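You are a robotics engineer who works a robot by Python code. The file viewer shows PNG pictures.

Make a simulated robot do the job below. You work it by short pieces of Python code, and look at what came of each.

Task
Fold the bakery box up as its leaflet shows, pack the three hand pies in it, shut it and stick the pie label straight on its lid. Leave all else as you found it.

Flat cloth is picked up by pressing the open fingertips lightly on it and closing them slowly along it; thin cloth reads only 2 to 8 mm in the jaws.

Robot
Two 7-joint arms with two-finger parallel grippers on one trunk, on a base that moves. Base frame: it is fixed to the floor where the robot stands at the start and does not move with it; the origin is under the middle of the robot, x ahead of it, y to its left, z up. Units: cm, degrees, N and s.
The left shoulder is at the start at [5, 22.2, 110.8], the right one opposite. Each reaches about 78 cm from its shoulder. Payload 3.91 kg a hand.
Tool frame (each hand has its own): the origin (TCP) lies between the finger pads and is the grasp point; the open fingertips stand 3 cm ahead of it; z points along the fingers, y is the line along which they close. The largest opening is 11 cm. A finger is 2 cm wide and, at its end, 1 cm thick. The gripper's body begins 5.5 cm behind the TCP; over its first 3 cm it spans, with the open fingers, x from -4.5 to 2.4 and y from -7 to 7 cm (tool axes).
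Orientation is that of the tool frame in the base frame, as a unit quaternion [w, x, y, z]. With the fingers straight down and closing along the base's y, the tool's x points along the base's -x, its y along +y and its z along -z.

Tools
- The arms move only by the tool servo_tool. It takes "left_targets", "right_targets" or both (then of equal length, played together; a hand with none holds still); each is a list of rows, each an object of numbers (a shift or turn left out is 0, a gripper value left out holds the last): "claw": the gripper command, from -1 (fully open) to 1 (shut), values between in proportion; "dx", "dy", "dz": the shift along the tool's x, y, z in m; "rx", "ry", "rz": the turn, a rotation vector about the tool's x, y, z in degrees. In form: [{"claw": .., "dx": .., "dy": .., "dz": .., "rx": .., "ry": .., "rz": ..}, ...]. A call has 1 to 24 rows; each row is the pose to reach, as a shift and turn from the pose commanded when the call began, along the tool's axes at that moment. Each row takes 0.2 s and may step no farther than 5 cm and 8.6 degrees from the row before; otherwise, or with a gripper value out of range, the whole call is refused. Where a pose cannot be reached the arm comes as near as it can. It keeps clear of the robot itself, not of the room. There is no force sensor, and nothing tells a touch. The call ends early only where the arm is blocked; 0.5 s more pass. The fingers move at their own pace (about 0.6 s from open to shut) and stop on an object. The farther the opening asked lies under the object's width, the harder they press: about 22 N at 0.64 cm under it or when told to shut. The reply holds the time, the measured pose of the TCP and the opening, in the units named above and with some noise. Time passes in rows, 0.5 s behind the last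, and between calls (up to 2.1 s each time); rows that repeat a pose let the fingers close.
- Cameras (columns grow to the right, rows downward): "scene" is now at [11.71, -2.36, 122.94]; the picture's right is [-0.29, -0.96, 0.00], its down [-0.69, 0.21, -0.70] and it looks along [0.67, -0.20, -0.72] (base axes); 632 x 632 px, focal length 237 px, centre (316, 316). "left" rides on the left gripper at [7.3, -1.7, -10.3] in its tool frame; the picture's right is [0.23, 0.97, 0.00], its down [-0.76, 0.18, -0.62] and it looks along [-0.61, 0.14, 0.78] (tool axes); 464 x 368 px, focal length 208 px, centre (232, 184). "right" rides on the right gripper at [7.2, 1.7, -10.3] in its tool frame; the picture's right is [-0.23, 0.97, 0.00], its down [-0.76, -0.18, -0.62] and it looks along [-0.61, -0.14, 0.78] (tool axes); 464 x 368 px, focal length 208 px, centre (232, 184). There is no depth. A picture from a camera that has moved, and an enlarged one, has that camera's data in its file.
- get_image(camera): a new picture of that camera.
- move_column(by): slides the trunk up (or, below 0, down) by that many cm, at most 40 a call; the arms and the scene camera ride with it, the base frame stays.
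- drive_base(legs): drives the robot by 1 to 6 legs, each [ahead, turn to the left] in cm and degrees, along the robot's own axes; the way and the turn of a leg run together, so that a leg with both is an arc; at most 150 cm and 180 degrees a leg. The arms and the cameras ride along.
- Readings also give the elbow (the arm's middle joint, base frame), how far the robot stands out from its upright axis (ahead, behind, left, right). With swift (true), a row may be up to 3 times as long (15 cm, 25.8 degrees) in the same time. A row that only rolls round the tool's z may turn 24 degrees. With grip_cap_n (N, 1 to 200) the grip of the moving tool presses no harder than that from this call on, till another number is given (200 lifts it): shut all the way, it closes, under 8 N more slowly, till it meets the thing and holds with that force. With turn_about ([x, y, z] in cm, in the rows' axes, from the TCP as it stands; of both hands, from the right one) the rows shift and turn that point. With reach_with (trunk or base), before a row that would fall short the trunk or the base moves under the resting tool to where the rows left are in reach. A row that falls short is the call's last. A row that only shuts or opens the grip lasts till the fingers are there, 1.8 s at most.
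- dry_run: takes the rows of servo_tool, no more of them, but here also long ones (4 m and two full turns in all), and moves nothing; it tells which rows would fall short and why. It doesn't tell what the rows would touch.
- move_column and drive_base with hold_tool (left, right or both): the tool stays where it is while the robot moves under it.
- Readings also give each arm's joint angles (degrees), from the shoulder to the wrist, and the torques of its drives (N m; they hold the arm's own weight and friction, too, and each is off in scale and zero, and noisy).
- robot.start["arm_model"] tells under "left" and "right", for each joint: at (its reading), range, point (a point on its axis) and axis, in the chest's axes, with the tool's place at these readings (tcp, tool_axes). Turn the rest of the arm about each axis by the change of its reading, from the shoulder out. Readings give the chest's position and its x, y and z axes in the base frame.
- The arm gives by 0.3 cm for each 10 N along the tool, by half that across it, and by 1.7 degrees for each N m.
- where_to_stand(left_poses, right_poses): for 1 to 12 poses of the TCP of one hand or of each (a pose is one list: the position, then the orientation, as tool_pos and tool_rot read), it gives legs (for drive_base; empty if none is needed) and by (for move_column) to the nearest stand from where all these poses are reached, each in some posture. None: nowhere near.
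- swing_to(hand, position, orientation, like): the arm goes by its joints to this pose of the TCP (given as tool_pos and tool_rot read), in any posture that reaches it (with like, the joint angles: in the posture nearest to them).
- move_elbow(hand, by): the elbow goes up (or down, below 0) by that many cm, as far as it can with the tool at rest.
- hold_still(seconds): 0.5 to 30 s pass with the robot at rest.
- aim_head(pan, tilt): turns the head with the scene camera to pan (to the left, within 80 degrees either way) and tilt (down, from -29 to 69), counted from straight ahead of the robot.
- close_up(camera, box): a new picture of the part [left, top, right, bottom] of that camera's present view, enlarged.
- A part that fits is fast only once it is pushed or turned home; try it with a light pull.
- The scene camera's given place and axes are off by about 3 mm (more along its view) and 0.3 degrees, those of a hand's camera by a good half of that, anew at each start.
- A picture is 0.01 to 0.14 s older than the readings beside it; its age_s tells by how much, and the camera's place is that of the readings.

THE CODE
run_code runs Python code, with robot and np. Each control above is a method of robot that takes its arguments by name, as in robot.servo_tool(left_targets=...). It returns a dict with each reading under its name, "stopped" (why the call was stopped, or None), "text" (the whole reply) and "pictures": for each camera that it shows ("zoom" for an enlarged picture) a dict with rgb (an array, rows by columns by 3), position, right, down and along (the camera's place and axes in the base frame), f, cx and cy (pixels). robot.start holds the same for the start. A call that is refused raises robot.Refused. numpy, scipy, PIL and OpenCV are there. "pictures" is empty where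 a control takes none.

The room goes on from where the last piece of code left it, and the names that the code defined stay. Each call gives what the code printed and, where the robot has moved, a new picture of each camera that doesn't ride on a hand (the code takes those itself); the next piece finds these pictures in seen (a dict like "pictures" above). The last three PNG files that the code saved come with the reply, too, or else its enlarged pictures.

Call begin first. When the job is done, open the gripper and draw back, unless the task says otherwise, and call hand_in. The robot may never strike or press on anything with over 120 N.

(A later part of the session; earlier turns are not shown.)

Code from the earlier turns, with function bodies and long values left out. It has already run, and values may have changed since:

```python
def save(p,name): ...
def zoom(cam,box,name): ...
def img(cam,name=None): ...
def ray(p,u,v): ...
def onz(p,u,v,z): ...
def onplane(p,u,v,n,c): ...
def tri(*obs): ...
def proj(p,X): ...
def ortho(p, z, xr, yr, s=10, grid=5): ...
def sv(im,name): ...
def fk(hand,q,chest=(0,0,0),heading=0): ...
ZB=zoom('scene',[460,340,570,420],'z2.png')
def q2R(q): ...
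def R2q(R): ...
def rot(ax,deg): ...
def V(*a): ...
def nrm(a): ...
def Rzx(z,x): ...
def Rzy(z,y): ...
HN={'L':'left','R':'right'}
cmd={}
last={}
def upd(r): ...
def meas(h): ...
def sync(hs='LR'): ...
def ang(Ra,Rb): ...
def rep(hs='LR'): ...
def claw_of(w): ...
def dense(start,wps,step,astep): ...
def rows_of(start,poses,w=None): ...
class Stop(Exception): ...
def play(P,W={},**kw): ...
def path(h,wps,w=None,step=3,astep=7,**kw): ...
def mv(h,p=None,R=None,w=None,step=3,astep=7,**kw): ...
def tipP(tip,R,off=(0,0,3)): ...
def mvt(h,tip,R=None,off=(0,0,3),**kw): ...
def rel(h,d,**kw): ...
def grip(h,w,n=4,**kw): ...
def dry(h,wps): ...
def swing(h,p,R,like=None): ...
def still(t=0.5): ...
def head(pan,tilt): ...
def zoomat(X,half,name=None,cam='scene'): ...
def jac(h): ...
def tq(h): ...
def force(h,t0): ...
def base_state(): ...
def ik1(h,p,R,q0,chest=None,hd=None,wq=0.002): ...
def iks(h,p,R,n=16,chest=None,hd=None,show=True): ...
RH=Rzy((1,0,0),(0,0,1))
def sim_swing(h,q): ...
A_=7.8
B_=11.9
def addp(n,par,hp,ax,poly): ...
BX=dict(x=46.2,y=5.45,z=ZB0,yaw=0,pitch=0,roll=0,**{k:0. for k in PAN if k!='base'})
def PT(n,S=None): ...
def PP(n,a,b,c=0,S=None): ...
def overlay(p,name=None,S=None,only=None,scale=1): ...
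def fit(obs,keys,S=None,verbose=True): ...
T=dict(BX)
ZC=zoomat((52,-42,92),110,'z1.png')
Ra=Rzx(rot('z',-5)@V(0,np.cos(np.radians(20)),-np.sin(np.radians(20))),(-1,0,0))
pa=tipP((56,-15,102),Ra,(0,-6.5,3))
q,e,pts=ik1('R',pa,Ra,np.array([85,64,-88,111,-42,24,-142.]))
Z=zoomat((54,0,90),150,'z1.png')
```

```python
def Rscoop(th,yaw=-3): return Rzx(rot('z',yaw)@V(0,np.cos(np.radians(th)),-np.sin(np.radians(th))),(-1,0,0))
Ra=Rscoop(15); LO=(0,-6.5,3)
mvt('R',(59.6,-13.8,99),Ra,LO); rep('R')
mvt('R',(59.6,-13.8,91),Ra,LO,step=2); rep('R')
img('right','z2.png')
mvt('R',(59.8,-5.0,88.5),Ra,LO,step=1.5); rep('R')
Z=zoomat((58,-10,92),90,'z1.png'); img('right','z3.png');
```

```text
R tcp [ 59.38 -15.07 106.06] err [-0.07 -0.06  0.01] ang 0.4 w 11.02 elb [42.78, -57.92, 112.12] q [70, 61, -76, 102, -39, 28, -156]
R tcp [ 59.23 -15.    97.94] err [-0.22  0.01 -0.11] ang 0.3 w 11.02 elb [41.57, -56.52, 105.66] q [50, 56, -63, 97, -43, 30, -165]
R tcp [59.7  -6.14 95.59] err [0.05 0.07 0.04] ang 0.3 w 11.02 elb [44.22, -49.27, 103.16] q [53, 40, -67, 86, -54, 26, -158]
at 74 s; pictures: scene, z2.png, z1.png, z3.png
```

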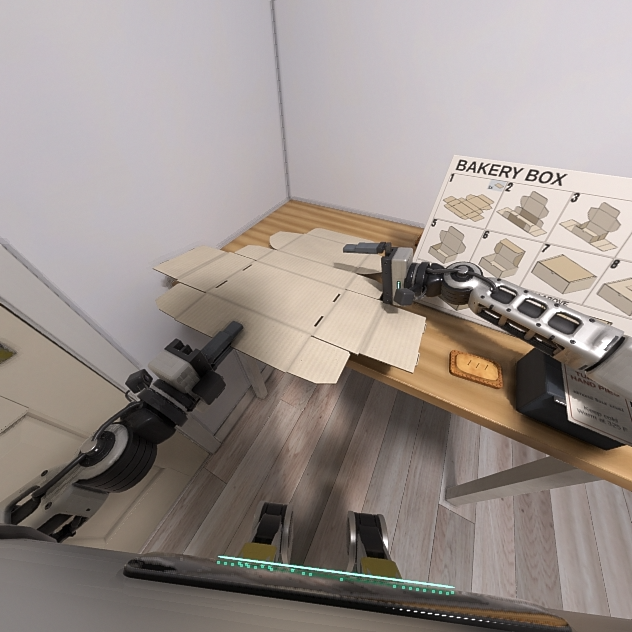

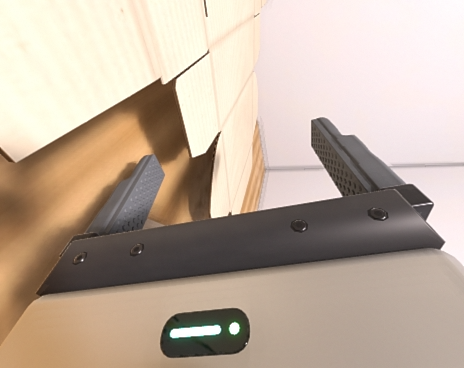

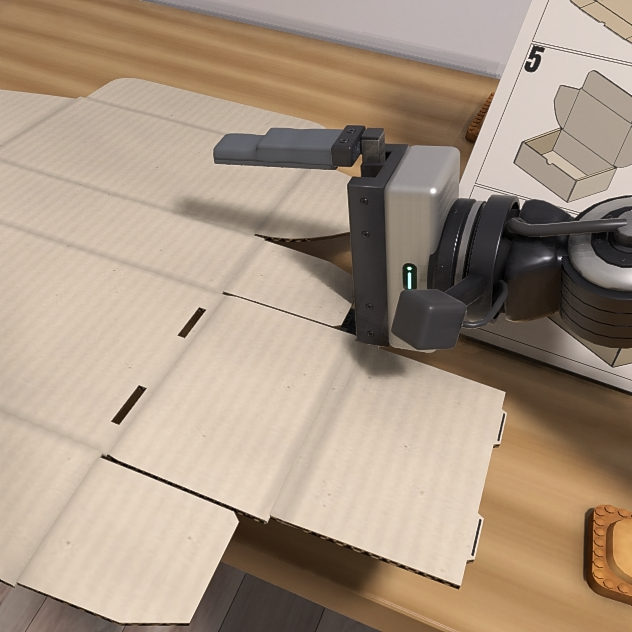

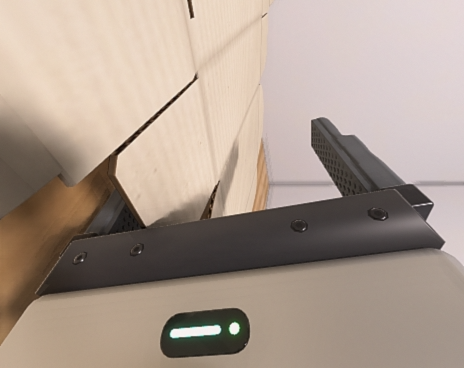

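```python
mv('L',(31.9,7.2,88.4),step=1); rep()
grip('L',4); 
Z=zoomat((50,0,90),150,'z1.png')
Rhold=rot('y',45)@RH; HO=(0,-1,3)
wps=[((26,7.2,88.4),RH),((26,7.2,94),rot('y',10)@RH),((36,8,99),rot('y',25)@RH),(tipP((49,9,94),Rhold,HO),Rhold)]
dry('L',wps);
```

```text
L tcp [31.71  7.08 88.35] err [-0.19 -0.12 -0.05] ang 0.6 w 0.29 elb [-13.8, -2.75, 92.98] q [-39, 5, 1, 124, -69, 20, -16]
R tcp [59.68 -6.18 95.63] err [0.03 0.03 0.08] ang 0.4 w 11.02 elb [44.14, -49.4, 103.34] q [53, 40, -67, 86, -54, 26, -158]
left hand would fall short: row 2, 3, 4 (row 2: joint 4 at its end (1 is at the shoulder); short by 0.5 cm and 1.0 degrees; another posture of the arm reaches the last pose; with reach_with the robot looks for a place from which the rows are in reach)
at 78 s; pictures: scene, z1.png
```

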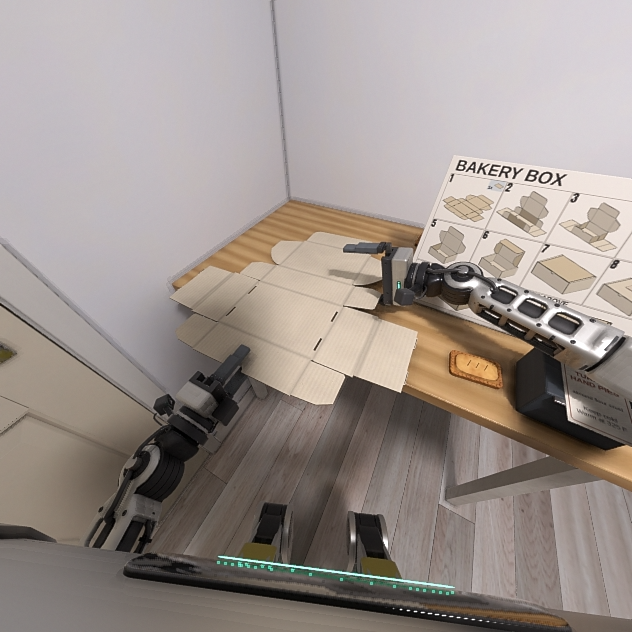

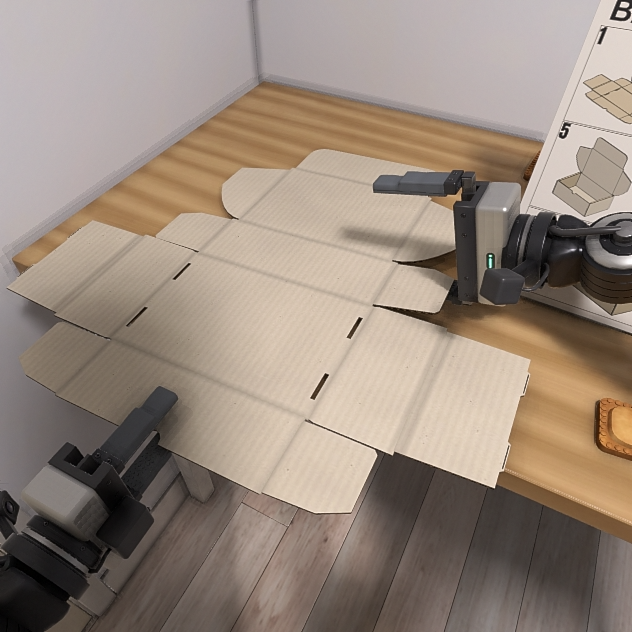

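```python
wps=[((26,7.2,88.4),RH),((26,8,92),RH),((33,9,93),RH),((37,9,96.5),RH),((45,9,99),rot('y',15)@RH),(tipP((49,9,94),Rhold,HO),Rhold),(tipP((49,9,88),Rhold,HO),Rhold)]
r=dry('L',wps)
q=np.array(last['left_joint angles'])
for p,R in wps:
    q,e,pts=ik1('L',np.array(p,float),R,q); print(q.round(0),round(e,2),pts[3])
```

```text
every row is in reach
[-50.   0.   9. 127. -61.  31. -24.] 0.0 [-17.07  -6.5   96.55]
[-52.   6.   9. 134. -64.  25. -17.] 0.0 [-18.69  -4.    97.45]
[-36.   3.   7. 132. -97.  26.  14.] 0.0 [-12.1   -3.29  91.87]
[ -25.   -6.    8.  134. -119.   36.   31.] 0.0 [-5.81 -5.76 89.52]
[  -1.  -17.    6.  131. -156.   64.   53.] 0.0 [ 7.69 -6.54 88.66]
[  22.   10.  -15.  120. -162.   92.   93.] 0.0 [13.13  9.97 90.51]
[  15.   15.  -19.  116. -162.   79.   96.] 0.0 [ 9.29 11.1  89.75]
at 78 s; pictures: scene
```

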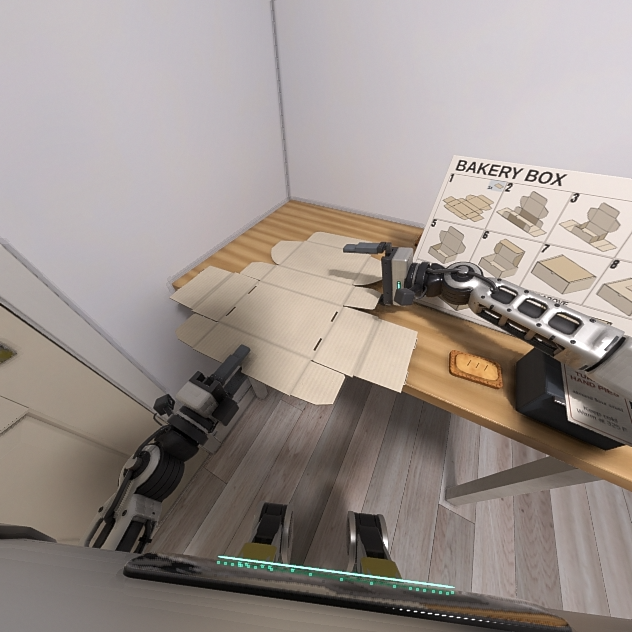

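```python
path('L',wps[:1],step=2); path('L',wps[1:4],w=0); rep('L'); path('L',wps[4:6]); rep('L')
Z=zoomat((50,2,90),150); overlay(Z,'z1.png',dict(BX,y=6.8,x=46.5));
```

```text
L tcp [37.01  9.02 96.28] err [ 0.01  0.02 -0.22] ang 0.3 w 0.01 elb [-8.63, 19.86, 96.95] q [-17, 48, -25, 134, -53, -24, -5]
L tcp [47.51  8.87 96.98] err [-0.08 -0.13  0.15] ang 0.3 w 0.01 elb [11.91, 25.99, 103.16] q [48, 45, -55, 120, 37, -71, -48]
at 83 s; pictures: scene, z1.png
```

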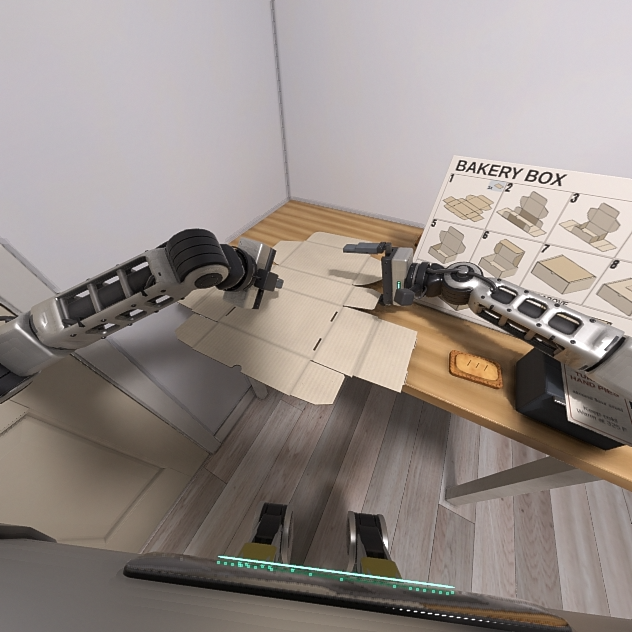

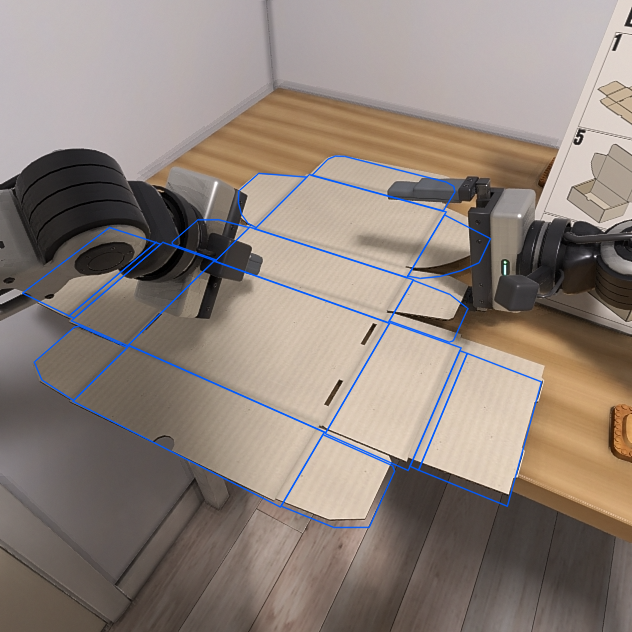

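```python
upd(robot.move_elbow(hand='left',by=-6)); rep('L')
mvt('L',(49.5,9,89.8),Rhold,HO,step=1.5); tL=tq('L')
for z in np.arange(89.2,86.5,-0.4):
    mvt('L',(49.5,9,z),Rhold,HO); e=meas('L')[0]-cmd['L'][0]; F=force('L',tL); print('%.1f'%z,e,F)
    if F[2]<-14 or e[2]>0.8: break
rep()
Z=zoomat((52,-2,90),120); overlay(Z,'z1.png',dict(BX,y=6.8,x=46.5)); img('right','z2.png'); img('left','z3.png');
```

```text
L tcp [47.53  8.89 97.  ] err [-0.06 -0.11  0.17] ang 0.3 w 0.01 elb [11.51, 21.62, 97.18] q [34, 34, -37, 120, 32, -80, -61]
89.2 [ 0.01  0.   -0.08] [ 0.62  0.21 -0.57]
88.8 [-0.03  0.1   0.11] [ 0.84  0.25 -2.76]
88.4 [0.06 0.   0.24] [-0.48  0.02 -6.02]
88.0 [-0.01 -0.07  0.49] [ 0.12 -0.34 -9.67]
87.6 [0.14 0.02 0.77] [  0.09  -1.34 -13.5 ]
87.2 [0.13 0.07 0.99] [  3.7   -1.21 -16.46]
L tcp [48.22  9.07 91.02] err [0.13 0.07 0.99] ang 1.1 w 0.01 elb [9.81, 20.47, 95.79] q [28, 34, -40, 115, 26, -69, -62]
R tcp [59.68 -6.19 95.46] err [ 0.03  0.02 -0.09] ang 0.4 w 11.02 elb [44.14, -49.4, 103.34] q [53, 40, -67, 86, -54, 26, -158]
at 88 s; pictures: scene, z1.png, z2.png, z3.png
```

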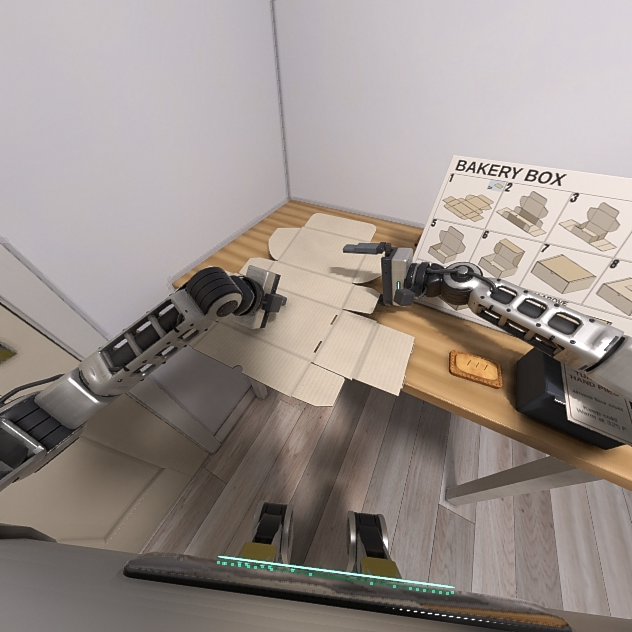

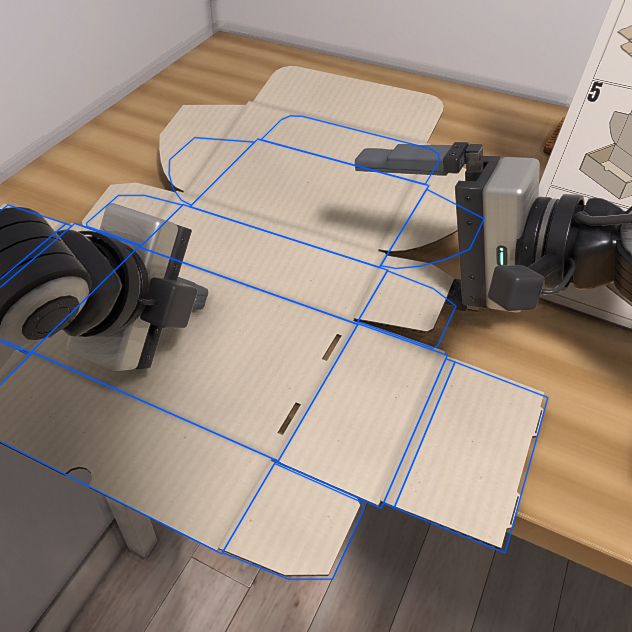

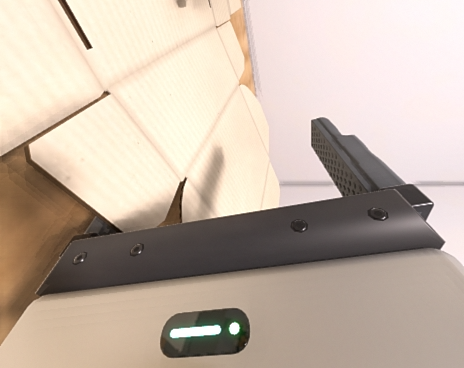

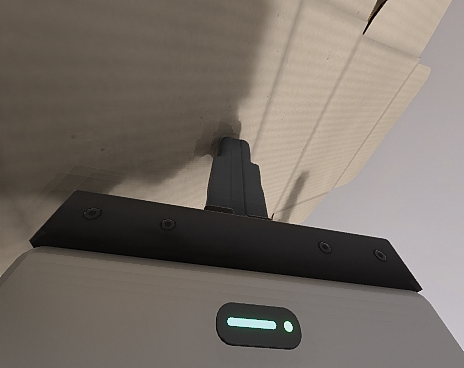

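```python
BX.update(x=46.5,y=7.0,yaw=-0.4)
def backpose(phi,rho,r=6,y=-4.4,w=11):
    R=rot('y',-rho)@Ra; c=V(54.3+r*np.cos(np.radians(phi)),y,88.15+r*np.sin(np.radians(phi)))
    return tipP(c,R,(0,-w/2,3)),R
wp=[backpose(f,min(f-15,45)) for f in (20,30,40,50,60)]
dry('R',wp+[backpose(f,55) for f in (75,90,105,120)])
tR=tq('R')
path('R',wp,step=1,astep=4); rep(); print(force('L',tL))
Z=zoomat((52,2,96),130,'z1.png'); img('right','z2.png');
```

```text
every row is in reach
L tcp [48.2   9.08 91.04] err [0.11 0.08 1.01] ang 1.1 w 0.01 elb [9.29, 20.68, 95.83] q [28, 35, -40, 115, 26, -69, -62]
R tcp [53.05 -6.12 97.56] err [ 0.16 -0.25  0.02] ang 0.7 w 11.02 elb [40.43, -51.96, 99.93] q [39, 42, -59, 109, -125, 13, -137]
[  4.03  -1.48 -17.19]
at 91 s; pictures: scene, z1.png, z2.png
```

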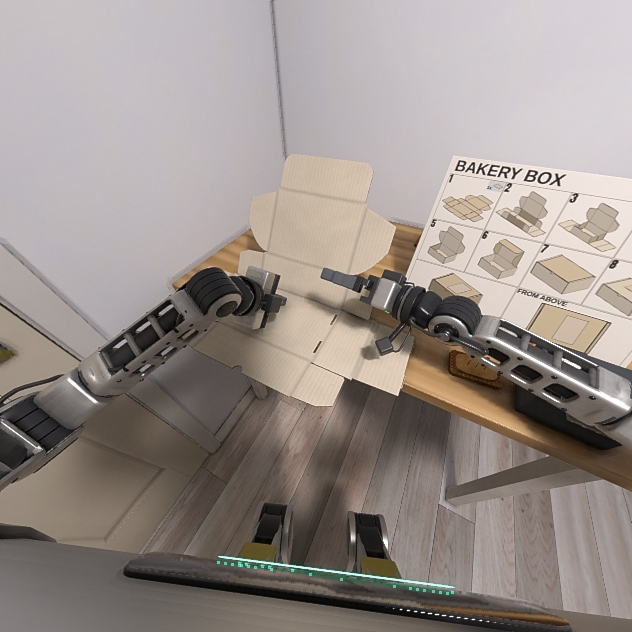

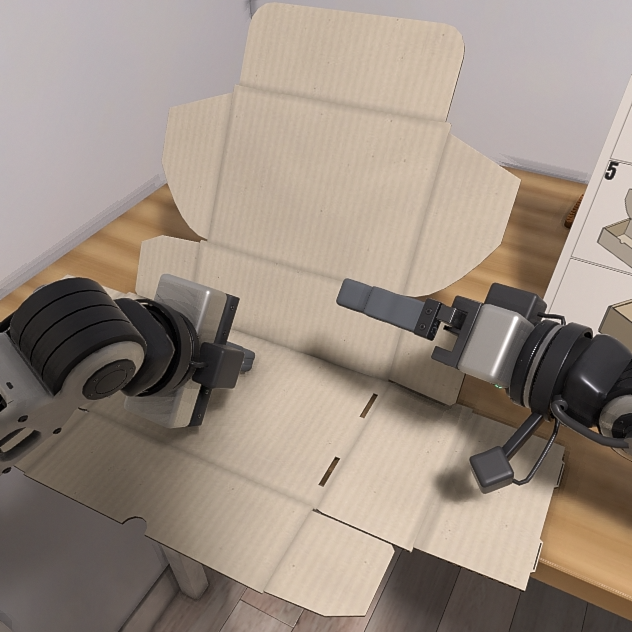

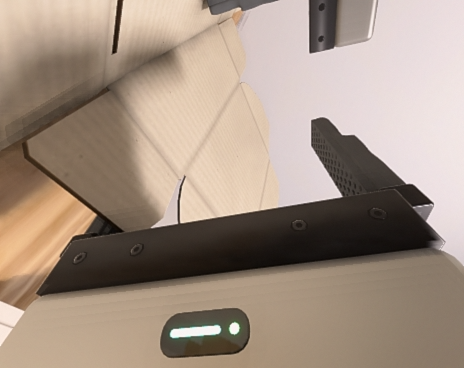

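```python
upd(robot.move_elbow(hand='right',by=12)); rep('R')
fit([(Z,'base',(-A_,-B_),(316,510)),(Z,'base',(A_,-B_),(390,379)),(Z,'F',(-15.8,-11.75),(264,590)),(Z,'lid',(15.8,10.9),(207,241)),(Z,'lid',(31.2,-10.9),(450,123)),(Z,'lid',(31.2,10.9),(235,87)),(Z,'Ir',(-7.2,-28.65),(525,590)),(Z,'dl',(28,18),(170,108)),(Z,'eBl',(14,19.05),(142,241))],['x','y','yaw','B','lid'])
head(-30,50); Zl=zoomat((50,-42,94),110,'z1.png'); 
for X in [(52.55,-41.13,97.02),(51.93,-48.41,97.2),(40.83,-47.74,97.2),(41.5,-40.64,96.82)]: print(proj(Zl,X))
head(5,48);
```

```text
R tcp [52.95 -6.05 97.62] err [ 0.06 -0.18  0.08] ang 0.5 w 11.02 elb [42.49, -52.4, 102.59] q [47, 45, -70, 109, -148, 8, -109]
{'x': 46.48, 'y': 7.34, 'yaw': 0.97, 'B': 53.98, 'lid': 2.63} res [ 0. -2. -3.  3.  1.  3.  0.  1.  0.  2.  1. -3. -1. -2.  1. -2. -0. -1.]
[301.39 262.36]
[403.77 256.2 ]
[473.37 375.65]
[355.03 384.43]
at 95 s; pictures: scene, z1.png
```

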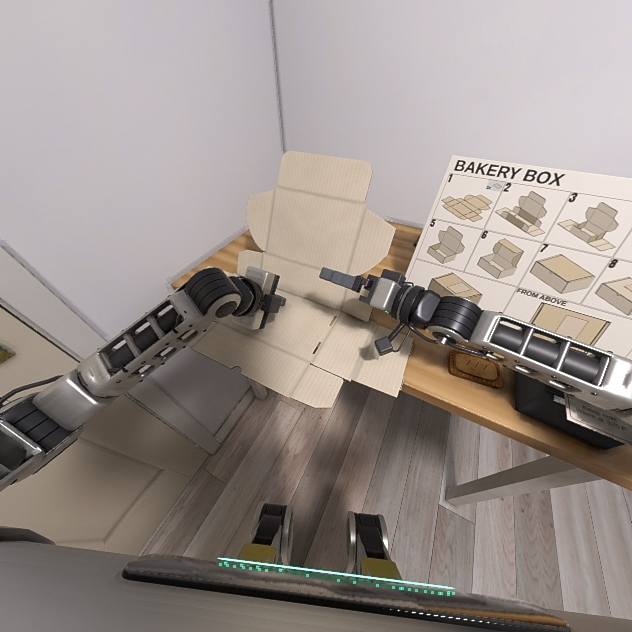

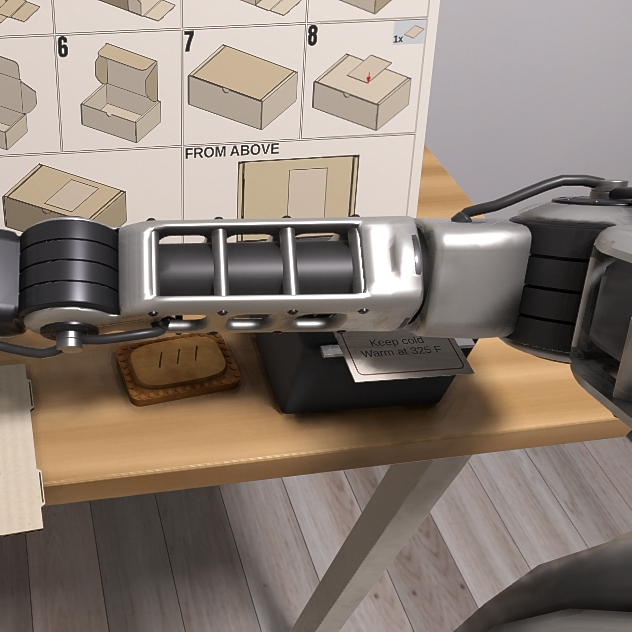

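```python
r=upd(robot.move_elbow(hand='right',by=10)); rep('R'); print(r['text'].split('time_s')[0], r['stopped'])
r=upd(robot.move_column(by=5,hold_tool='both')); rep(); print(r['stopped'],r['chest position'],force('L',tL))
```

```text
R tcp [52.94 -6.05 97.71] err [ 0.05 -0.18  0.17] ang 0.2 w 11.02 elb [42.6, -52.4, 103.04] q [49, 46, -72, 109, -157, 7, -100]
 None
L tcp [48.1   9.01 90.82] err [0.01 0.01 0.79] ang 0.8 w 0.01 elb [8.29, 19.54, 99.2] q [23, 33, -41, 110, 22, -61, -63]
R tcp [52.85 -5.91 97.75] err [-0.04 -0.04  0.21] ang 0.4 w 11.02 elb [41.47, -51.52, 105.49] q [42, 43, -70, 103, -159, 2, -103]
None [6.52, -21.37, 121.93] [  0.02  -2.06 -12.58]
at 97 s; pictures: scene
```

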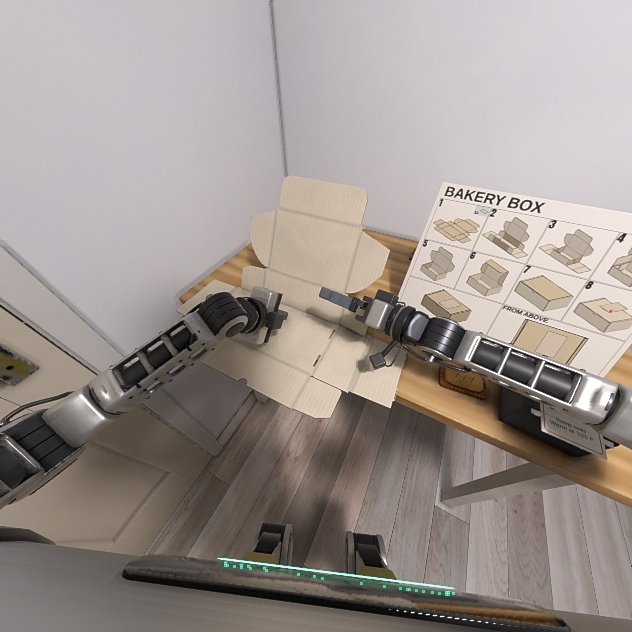

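```python
def backpose(phi,rho,up=0,r=6,y=-4.0,w=11):
    R=rot('y',-rho)@Ra; R=rot('x',-up)@R
    c=V(54.3+r*np.cos(np.radians(phi)),y,88.15+r*np.sin(np.radians(phi)))
    return tipP(c,R,(0,-w/2,3)),R
wp=[backpose(62,45,6),backpose(70,47,12),backpose(80,50,14),backpose(90,55,14),backpose(100,58,14),backpose(110,60,14),backpose(120,62,14)]
dry('R',wp)
q=np.array(last['right_joint angles'])
for p,R in wp:
    q,e,pts=ik1('R',np.array(p,float),R,q); print(q.round(0),round(e,2),pts[3],'wrist',pts[5],'cam',p+R@V(7.2,1.7,-10.3))
```

```text
every row is in reach
[  49.   42.  -76.  104. -156.    9. -103.] 0.0 [ 42.91 -50.9  107.06] wrist [ 48.55 -22.96 102.48] cam [ 44.27 -14.37  96.27]
[  54.   42.  -80.  108. -154.   17. -104.] 0.0 [ 43.97 -50.34 108.45] wrist [ 47.55 -21.97 104.45] cam [ 43.46 -14.11  97.24]
[  53.   42.  -80.  110. -157.   21. -105.] 0.0 [ 43.85 -50.29 108.2 ] wrist [ 46.2  -21.7  104.89] cam [ 42.4  -14.15  97.21]
[  48.   42.  -76.  112. -162.   22. -109.] 0.0 [ 42.7  -50.61 106.54] wrist [ 44.65 -21.9  104.18] cam [ 41.35 -14.43  96.2 ]
[  41.   41.  -71.  114. -162.   24. -117.] 0.0 [ 41.08 -50.79 104.44] wrist [ 43.34 -22.03 103.59] cam [ 40.35 -14.59  95.45]
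[  35.   39.  -66.  115. -162.   25. -123.] 0.0 [ 39.47 -50.85 102.64] wrist [ 42.16 -22.11 102.98] cam [ 39.39 -14.7   94.75]
[  30.   37.  -62.  116. -162.   26. -130.] 0.0 [ 37.68 -50.84 100.93] wrist [ 41.06 -22.2  102.2 ] cam [ 38.51 -14.81  93.87]
at 97 s; pictures: scene
```

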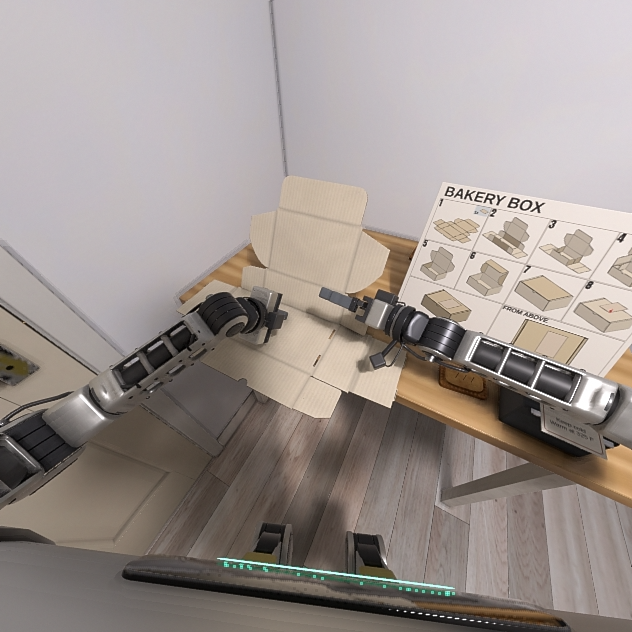

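```python
def backpose(phi,rho,up=0,yaw=0,r=6,y=-4.0,w=11):
    R=rot('y',-rho)@Ra; R=rot('z',yaw)@rot('x',-up)@R
    c=V(54.3+r*np.cos(np.radians(phi)),y,88.15+r*np.sin(np.radians(phi)))
    return tipP(c,R,(0,-w/2,3)),R
def chk(h,wp):
    dry(h,wp); q=np.array(last[HN[h]+'_joint angles'])
    for p,R in wp:
        q,e,pts=ik1(h,np.array(p,float),R,q); print(q.round(0),round(e,2),'elb',pts[3].round(0),'wrist',pts[5].round(0),'cam',(p+R@V(7.2,1.7 if h=='R' else -1.7,-10.3)).round(0))
wp=[backpose(62,45,6,4),backpose(70,47,12,8),backpose(80,50,14,12),backpose(90,55,14,16),backpose(100,58,14,19),backpose(110,60,14,22),backpose(120,62,14,25)]
chk('R',wp)
```

```text
every row is in reach
[  57.   44.  -86.  102. -155.    2. -100.] 0.0 elb [ 44. -51. 110.] wrist [ 50. -24. 102.] cam [ 45. -15.  96.]
[  70.   44.  -99.  104. -151.    3.  -99.] 0.0 elb [ 46. -50. 114.] wrist [ 50. -23. 104.] cam [ 45. -16.  97.]
[  76.   44. -105.  105. -152.   -0. -100.] 0.0 elb [ 47. -50. 116.] wrist [ 50. -23. 105.] cam [ 45. -17.  97.]
[  76.   44. -107.  105. -156.   -5. -103.] 0.0 elb [ 47. -50. 116.] wrist [ 50. -24. 104.] cam [ 45. -18.  96.]
[  76.   44. -108.  105. -158.   -8. -105.] 0.0 elb [ 47. -50. 116.] wrist [ 50. -24. 104.] cam [ 45. -18.  95.]
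[  76.   44. -110.  105. -160.  -11. -107.] 0.0 elb [ 47. -50. 116.] wrist [ 50. -25. 103.] cam [ 44. -19.  95.]
[  76.   44. -111.  104. -162.  -14. -108.] 0.0 elb [ 47. -50. 116.] wrist [ 50. -25. 102.] cam [ 44. -19.  94.]
at 97 s; pictures: scene
```

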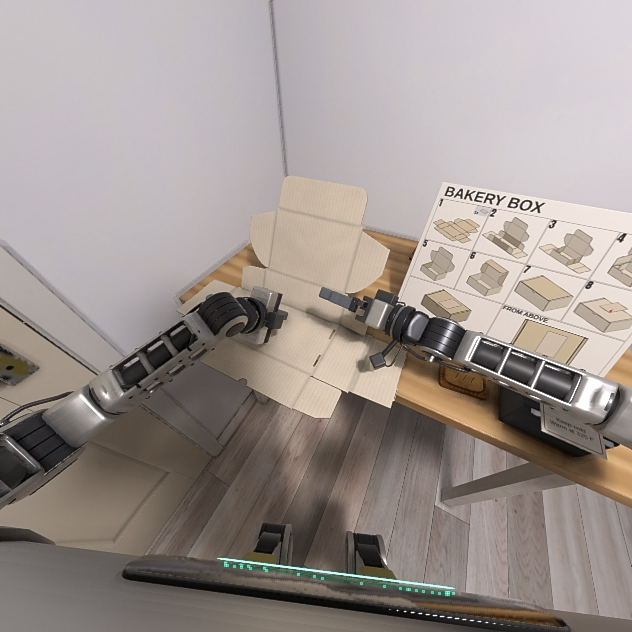

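```python
for w_ in wp[:4]:
    path('R',[w_],step=1,astep=4); rep('R')
    if last['right_elbow'][2]<103: break
print(force('L',tL))
Z1=zoomat((52,4,102),140); overlay(Z1,'z1.png',dict(BX,B=90))
path('R',[backpose(70,47,12,8),backpose(50,40,8,6),backpose(40,35,8,6)],step=1,astep=4); rep('R')
Z2=zoomat((52,4,102),140); overlay(Z2,'z2.png',dict(BX,B=65));
```

```text
R tcp [52.8  -5.66 98.  ] err [ 0.01 -0.33  0.22] ang 0.7 w 11.02 elb [44.34, -51.0, 109.72] q [57, 44, -85, 103, -155, 3, -100]
R tcp [51.82 -5.26 98.29] err [-0.1  -0.04  0.24] ang 0.4 w 11.02 elb [46.47, -50.04, 113.88] q [70, 44, -98, 104, -151, 3, -100]
R tcp [50.72 -5.59 98.4 ] err [-0.07 -0.1   0.3 ] ang 0.6 w 11.02 elb [47.15, -49.97, 115.82] q [76, 44, -105, 105, -152, 0, -101]
R tcp [49.72 -6.01 98.17] err [ 0.13 -0.02  0.4 ] ang 0.5 w 11.02 elb [46.98, -50.07, 116.16] q [76, 44, -107, 105, -155, -4, -104]
[  3.97  -2.33 -15.95]
R tcp [55.4  -5.03 97.06] err [ 0.02  0.12 -0.  ] ang 0.3 w 11.02 elb [47.83, -47.73, 116.2] q [78, 40, -110, 94, -128, -9, -104]
at 103 s; pictures: scene, z1.png, z2.png
```

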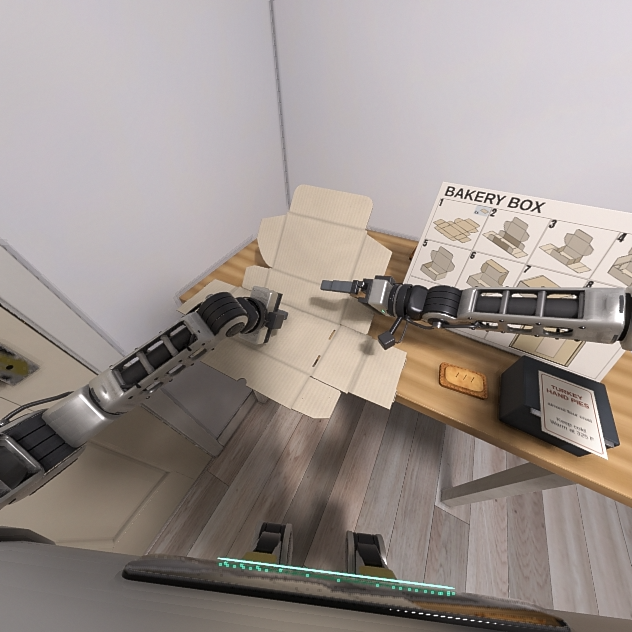

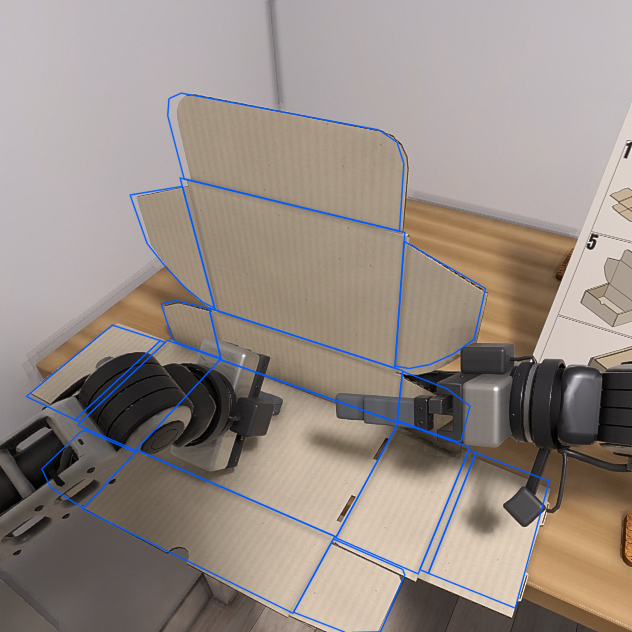

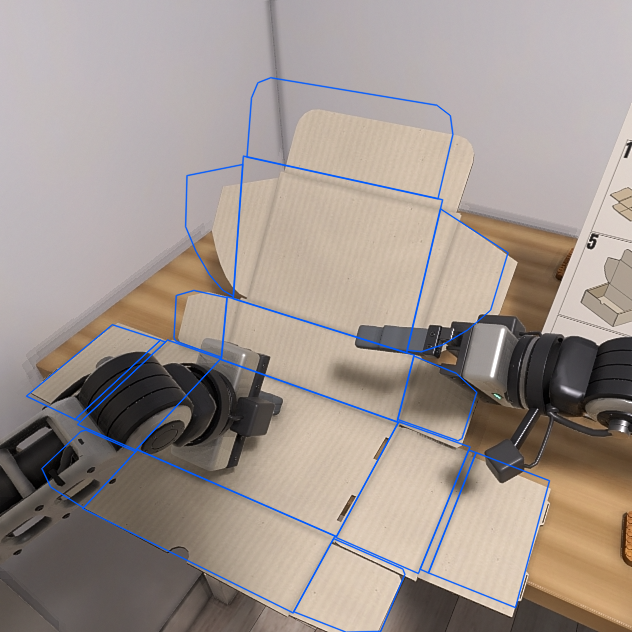

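```python
fit([(Z1,'base',(-A_,-B_),(329,541)),(Z1,'base',(A_,-B_),(399,426)),(Z1,'lid',(15.8,10.9),(216,308)),(Z1,'lid',(31.2,-10.9),(409,234)),(Z1,'lid',(31.2,10.9),(187,180)),(Z1,'Ir',(-7.2,-28.65),(509,615)),(Z1,'dl',(28,18),(137,195))],['x','y','yaw','B','lid'])
fit([(Z2,'base',(-A_,-B_),(329,541)),(Z2,'base',(A_,-B_),(399,425)),(Z2,'lid',(15.8,10.9),(246,298)),(Z2,'lid',(31.2,-10.9),(462,212)),(Z2,'lid',(31.2,10.9),(282,170)),(Z2,'Ir',(-7.2,-28.65),(509,615)),(Z2,'dl',(28,18),(224,186))],['x','y','yaw','B','lid'])
path('R',[backpose(25,20,3,3)],step=1,astep=4); rep('R')
Z3=zoomat((52,4,102),140); overlay(Z3,'z1.png'); img('right','z2.png');
```

```text
{'x': 46.4, 'y': 7.34, 'yaw': -0.79, 'B': 90.76, 'lid': 0.55} res [ 3. -1. -0.  0.  2.  2. -2.  0. -1. -4.  1.  2. -1. -2.]
{'x': 46.34, 'y': 7.45, 'yaw': -0.68, 'B': 49.21, 'lid': -0.62} res [ 2. -2. -1.  1. -0.  0. -2.  1. -0.  0. -0.  1.  1. -1.]
R tcp [57.59 -5.38 96.41] err [ 0.01 -0.1  -0.01] ang 0.1 w 11.02 elb [48.54, -46.36, 117.5] q [82, 37, -118, 88, -124, -19, -88]
at 104 s; pictures: scene, z1.png, z2.png
```

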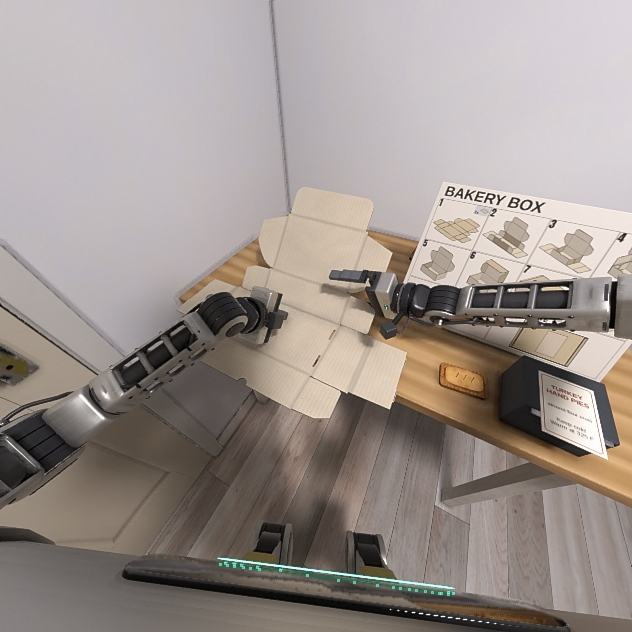

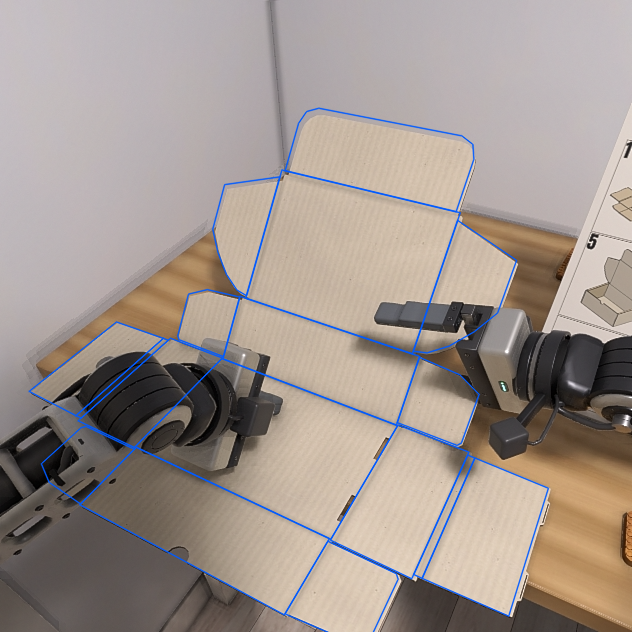

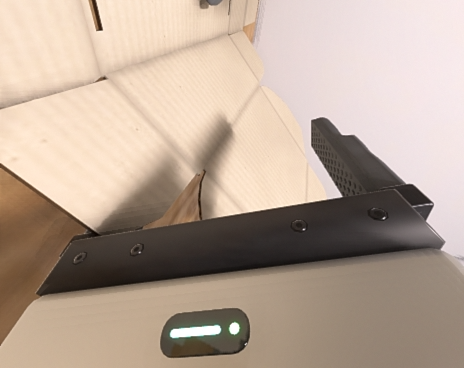

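```python
path('R',[backpose(40,35,8,6),backpose(70,47,12,8),backpose(90,55,14,16),backpose(100,58,14,19),backpose(108,60,14,22)],step=1,astep=4); rep()
Z1=zoomat((52,4,102),150); overlay(Z1,'z1.png',dict(BX,B=112)); still(5)
path('R',[backpose(90,55,14,16),backpose(70,47,12,8),backpose(45,38,8,6)],step=1,astep=4); rep('R')
Z2=zoomat((52,4,102),140); overlay(Z2,'z2.png',dict(BX,B=70));
```

```text
L tcp [48.06  9.02 90.84] err [-0.03  0.02  0.81] ang 0.8 w 0.01 elb [8.29, 19.54, 99.2] q [23, 33, -41, 110, 22, -62, -63]
R tcp [47.9  -6.71 97.17] err [ 0.14 -0.04  0.13] ang 0.9 w 11.02 elb [47.5, -49.7, 117.16] q [80, 43, -115, 104, -143, -12, -122]
R tcp [54.82 -5.18 97.35] err [0.04 0.02 0.09] ang 0.3 w 11.02 elb [47.2, -49.06, 114.79] q [74, 41, -105, 96, -128, -6, -110]
at 116 s; pictures: scene, z1.png, z2.png
```

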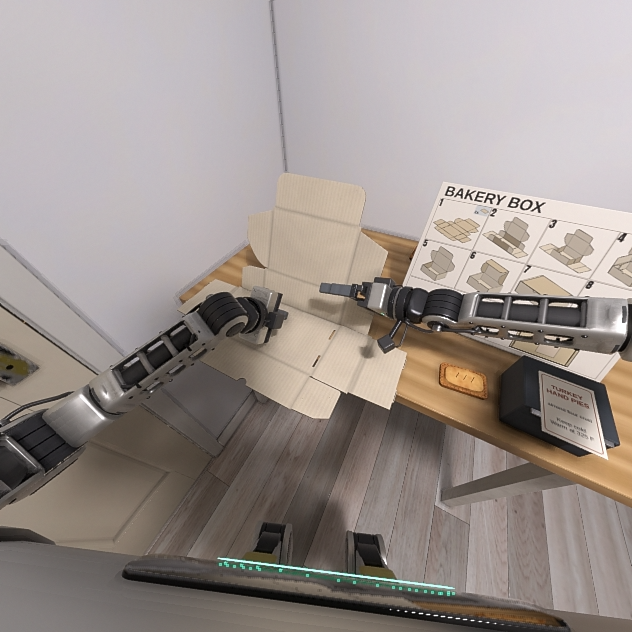

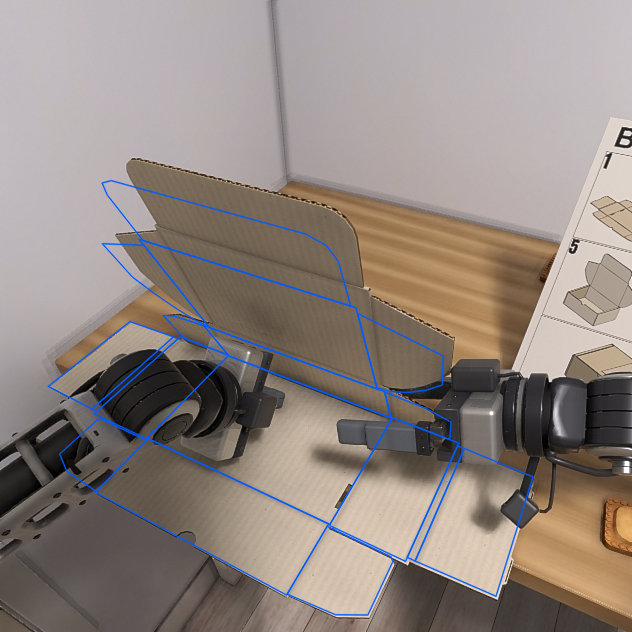

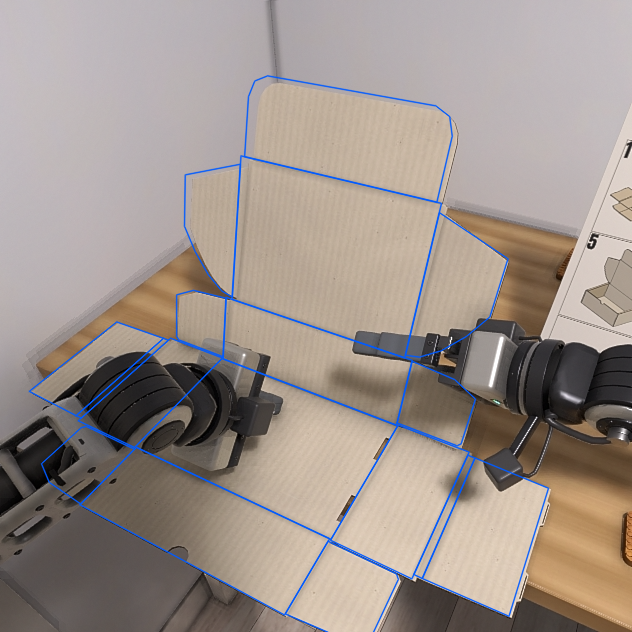

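```python
def press(h,xy,R,off,z0=89.3,F0=14,zmin=86.6,dz=0.35,show=False):
    mvt(h,(xy[0],xy[1],z0),R,off,step=1.5); t=tq(h)
    for z in np.arange(z0-0.9,zmin,-dz):
        mvt(h,(xy[0],xy[1],z),R,off); e=meas(h)[0]-cmd[h][0]; F=force(h,t)
        if show: print('%.1f'%z,e,F)
        if F[2]<-F0 or e[2]>1.1: break
    print('press z %.2f'%z,'err',e,'F',F); return t
mvt('L',(49.5,9,89.8),Rhold,HO,step=1); Rh2=rot('y',48)@RH
tL=press('L',(45,8),Rh2,HO); rep('L')
wp=[backpose(70,47,12,8),backpose(90,55,14,16),backpose(105,60,14,22),backpose(115,62,14,26),backpose(123,63,14,30)]
path('R',wp,step=1,astep=4); rep()
Z1=zoomat((48,4,100),150); overlay(Z1,'z1.png',dict(BX,B=122)); img('left','z2.png');
```

```text
press z 87.00 err [-0.08  0.    1.19] F [ -0.78  -0.84 -14.95]
L tcp [43.66  8.   91.09] err [-0.08  0.    1.19] ang 1.0 w 0.01 elb [5.46, 20.12, 99.62] q [19, 38, -41, 118, 21, -66, -59]
L tcp [43.66  8.1  91.02] err [-0.08  0.1   1.12] ang 0.9 w 0.01 elb [5.38, 20.42, 99.25] q [19, 38, -41, 119, 21, -66, -60]
R tcp [46.84 -7.53 96.21] err [ 0.17 -0.1   0.12] ang 0.5 w 11.02 elb [48.08, -47.87, 119.53] q [87, 39, -126, 100, -144, -24, -123]
at 123 s; pictures: scene, z1.png, z2.png
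```

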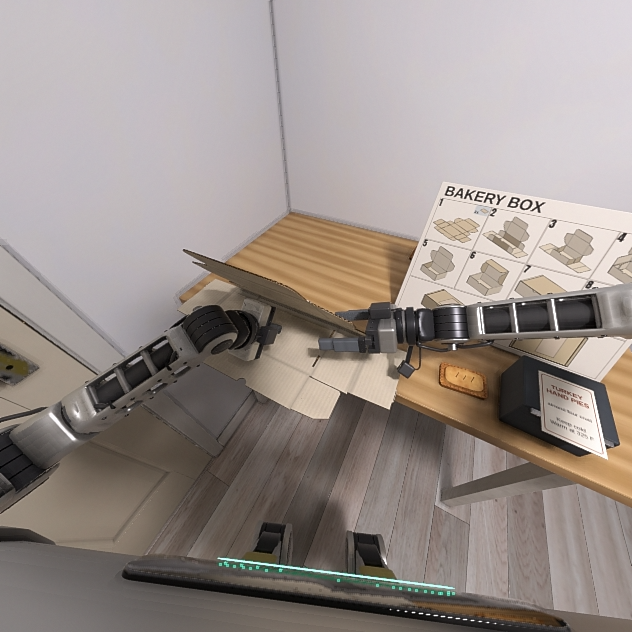

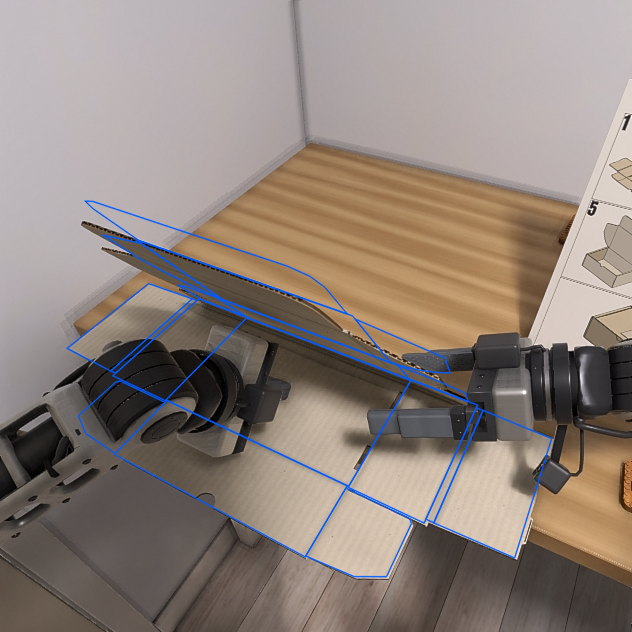

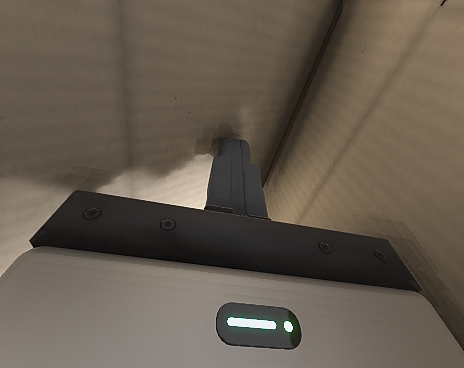

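```python
T=dict(BX,B=122); fit([(Z1,'lid',(31.2,-10.9),(345,331)),(Z1,'dl',(28,18),(102,250))],['B','lid'],T)
path('R',[backpose(105,60,14,22),backpose(85,55,14,16),backpose(62,47,12,8)],step=1,astep=4); rep('R')
Z2=zoomat((52,4,102),140); overlay(Z2,'z2.png',dict(BX,B=84,lid=0));
```

```text
{'B': 139.17, 'lid': -22.21} res [ 3.  1. -2. -0.]
R tcp [52.61 -5.34 98.02] err [-0.08 -0.12  0.31] ang 0.7 w 11.02 elb [46.46, -49.71, 113.78] q [70, 44, -98, 102, -129, 1, -122]
at 126 s; pictures: scene, z2.png
```

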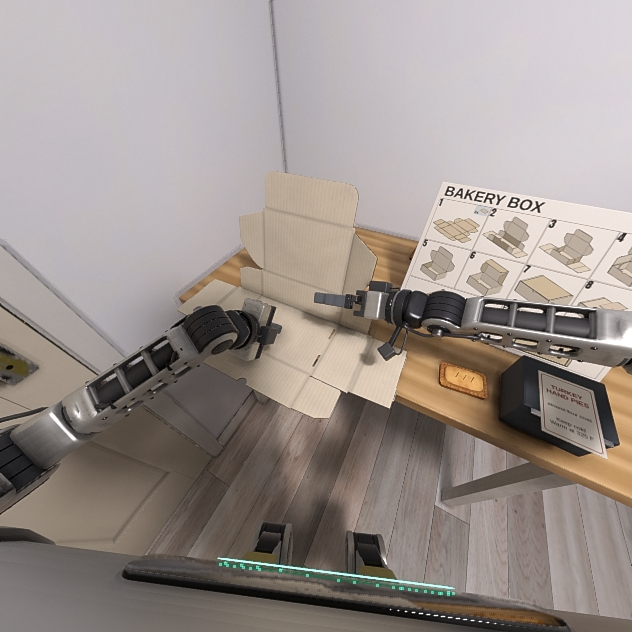

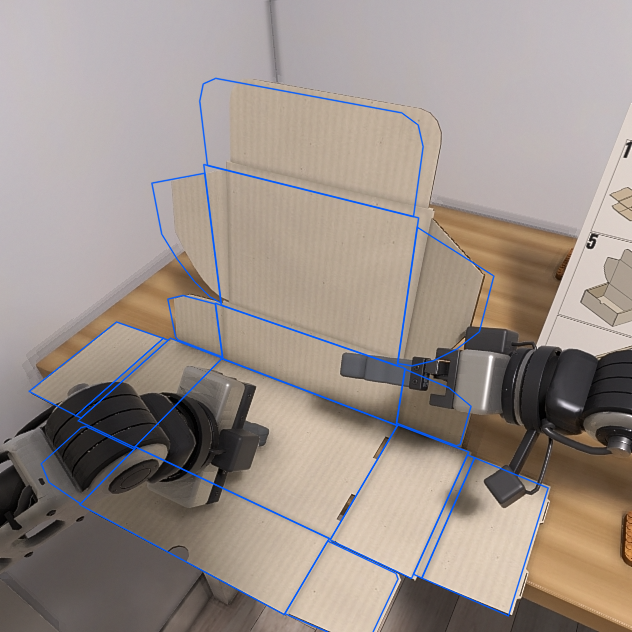

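```python
fit([(Z2,'lid',(15.8,10.9),(230,301)),(Z2,'lid',(31.2,-10.9),(434,208)),(Z2,'lid',(31.2,10.9),(227,162)),(Z2,'dl',(28,18),(171,181)),(Z2,'eBl',(14,19.05),(171,299)),(Z2,'dr',(28,-18),(484,274))],['B','lid','dr'])
Z3=zoomat((56,-10,99),60); overlay(Z3,'z1.png'); overlay(img('right'),'z2.png',scale=2);
```

```text
{'B': 89.27, 'lid': -23.81, 'dr': -42.25} res [-12.   8.   1.   3.   4.  -1.   3.  -1.  -6.   3.   7. -16.]
at 126 s; pictures: z1.png, z2.png
```

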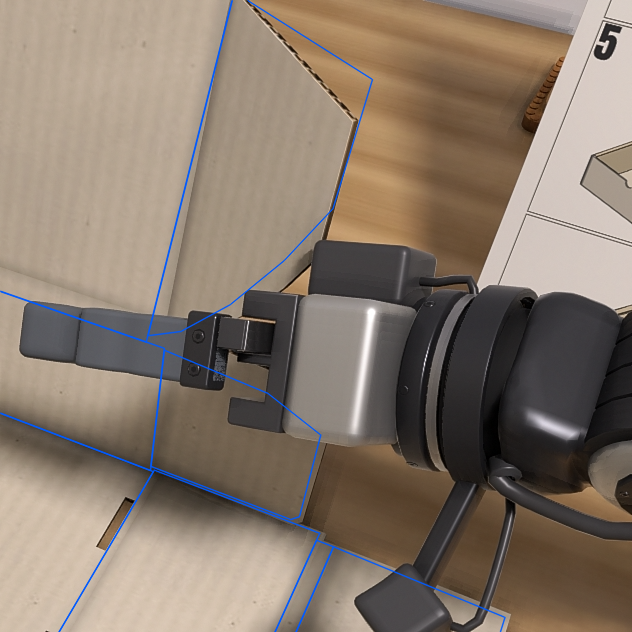

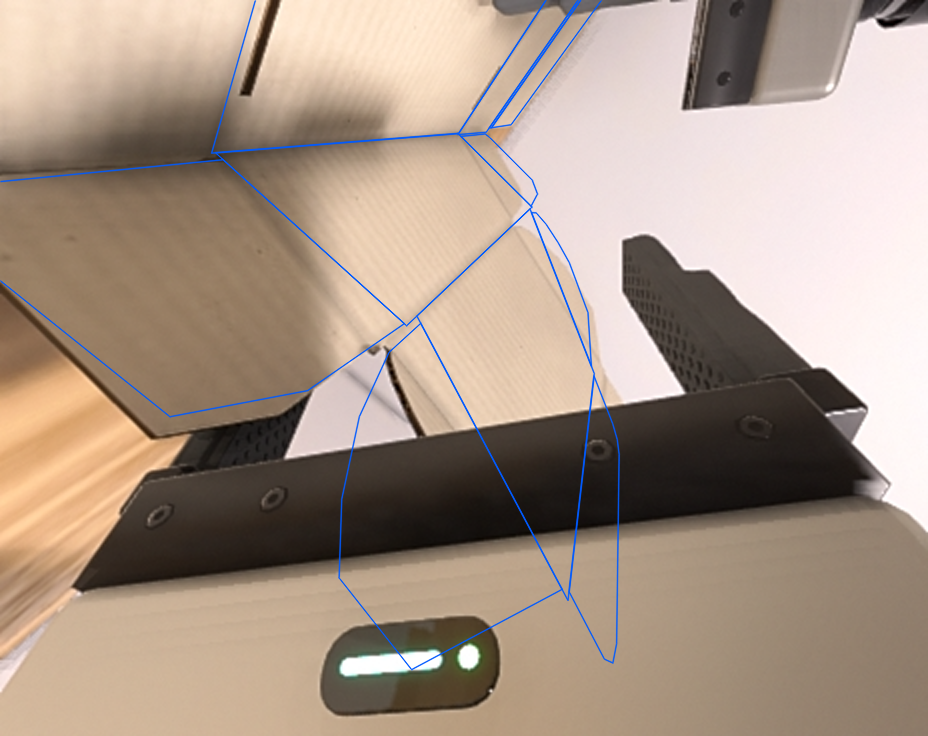

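```python
p,R=cmd['R']; mv('R',p-R[:,2]*3.5+V(0,0,-0.5),step=1); rep('R')
BX.update(B=82,lid=0,dr=0)
Z2=zoomat((52,4,102),140); overlay(Z2,'z1.png'); overlay(img('right'),'z2.png',scale=2);
```

```text
R tcp [52.25 -8.54 98.47] err [-0.11 -0.04  0.08] ang 0.2 w 11.02 elb [45.81, -52.46, 115.25] q [73, 50, -102, 107, -128, -1, -122]
at 127 s; pictures: scene, z1.png, z2.png
```

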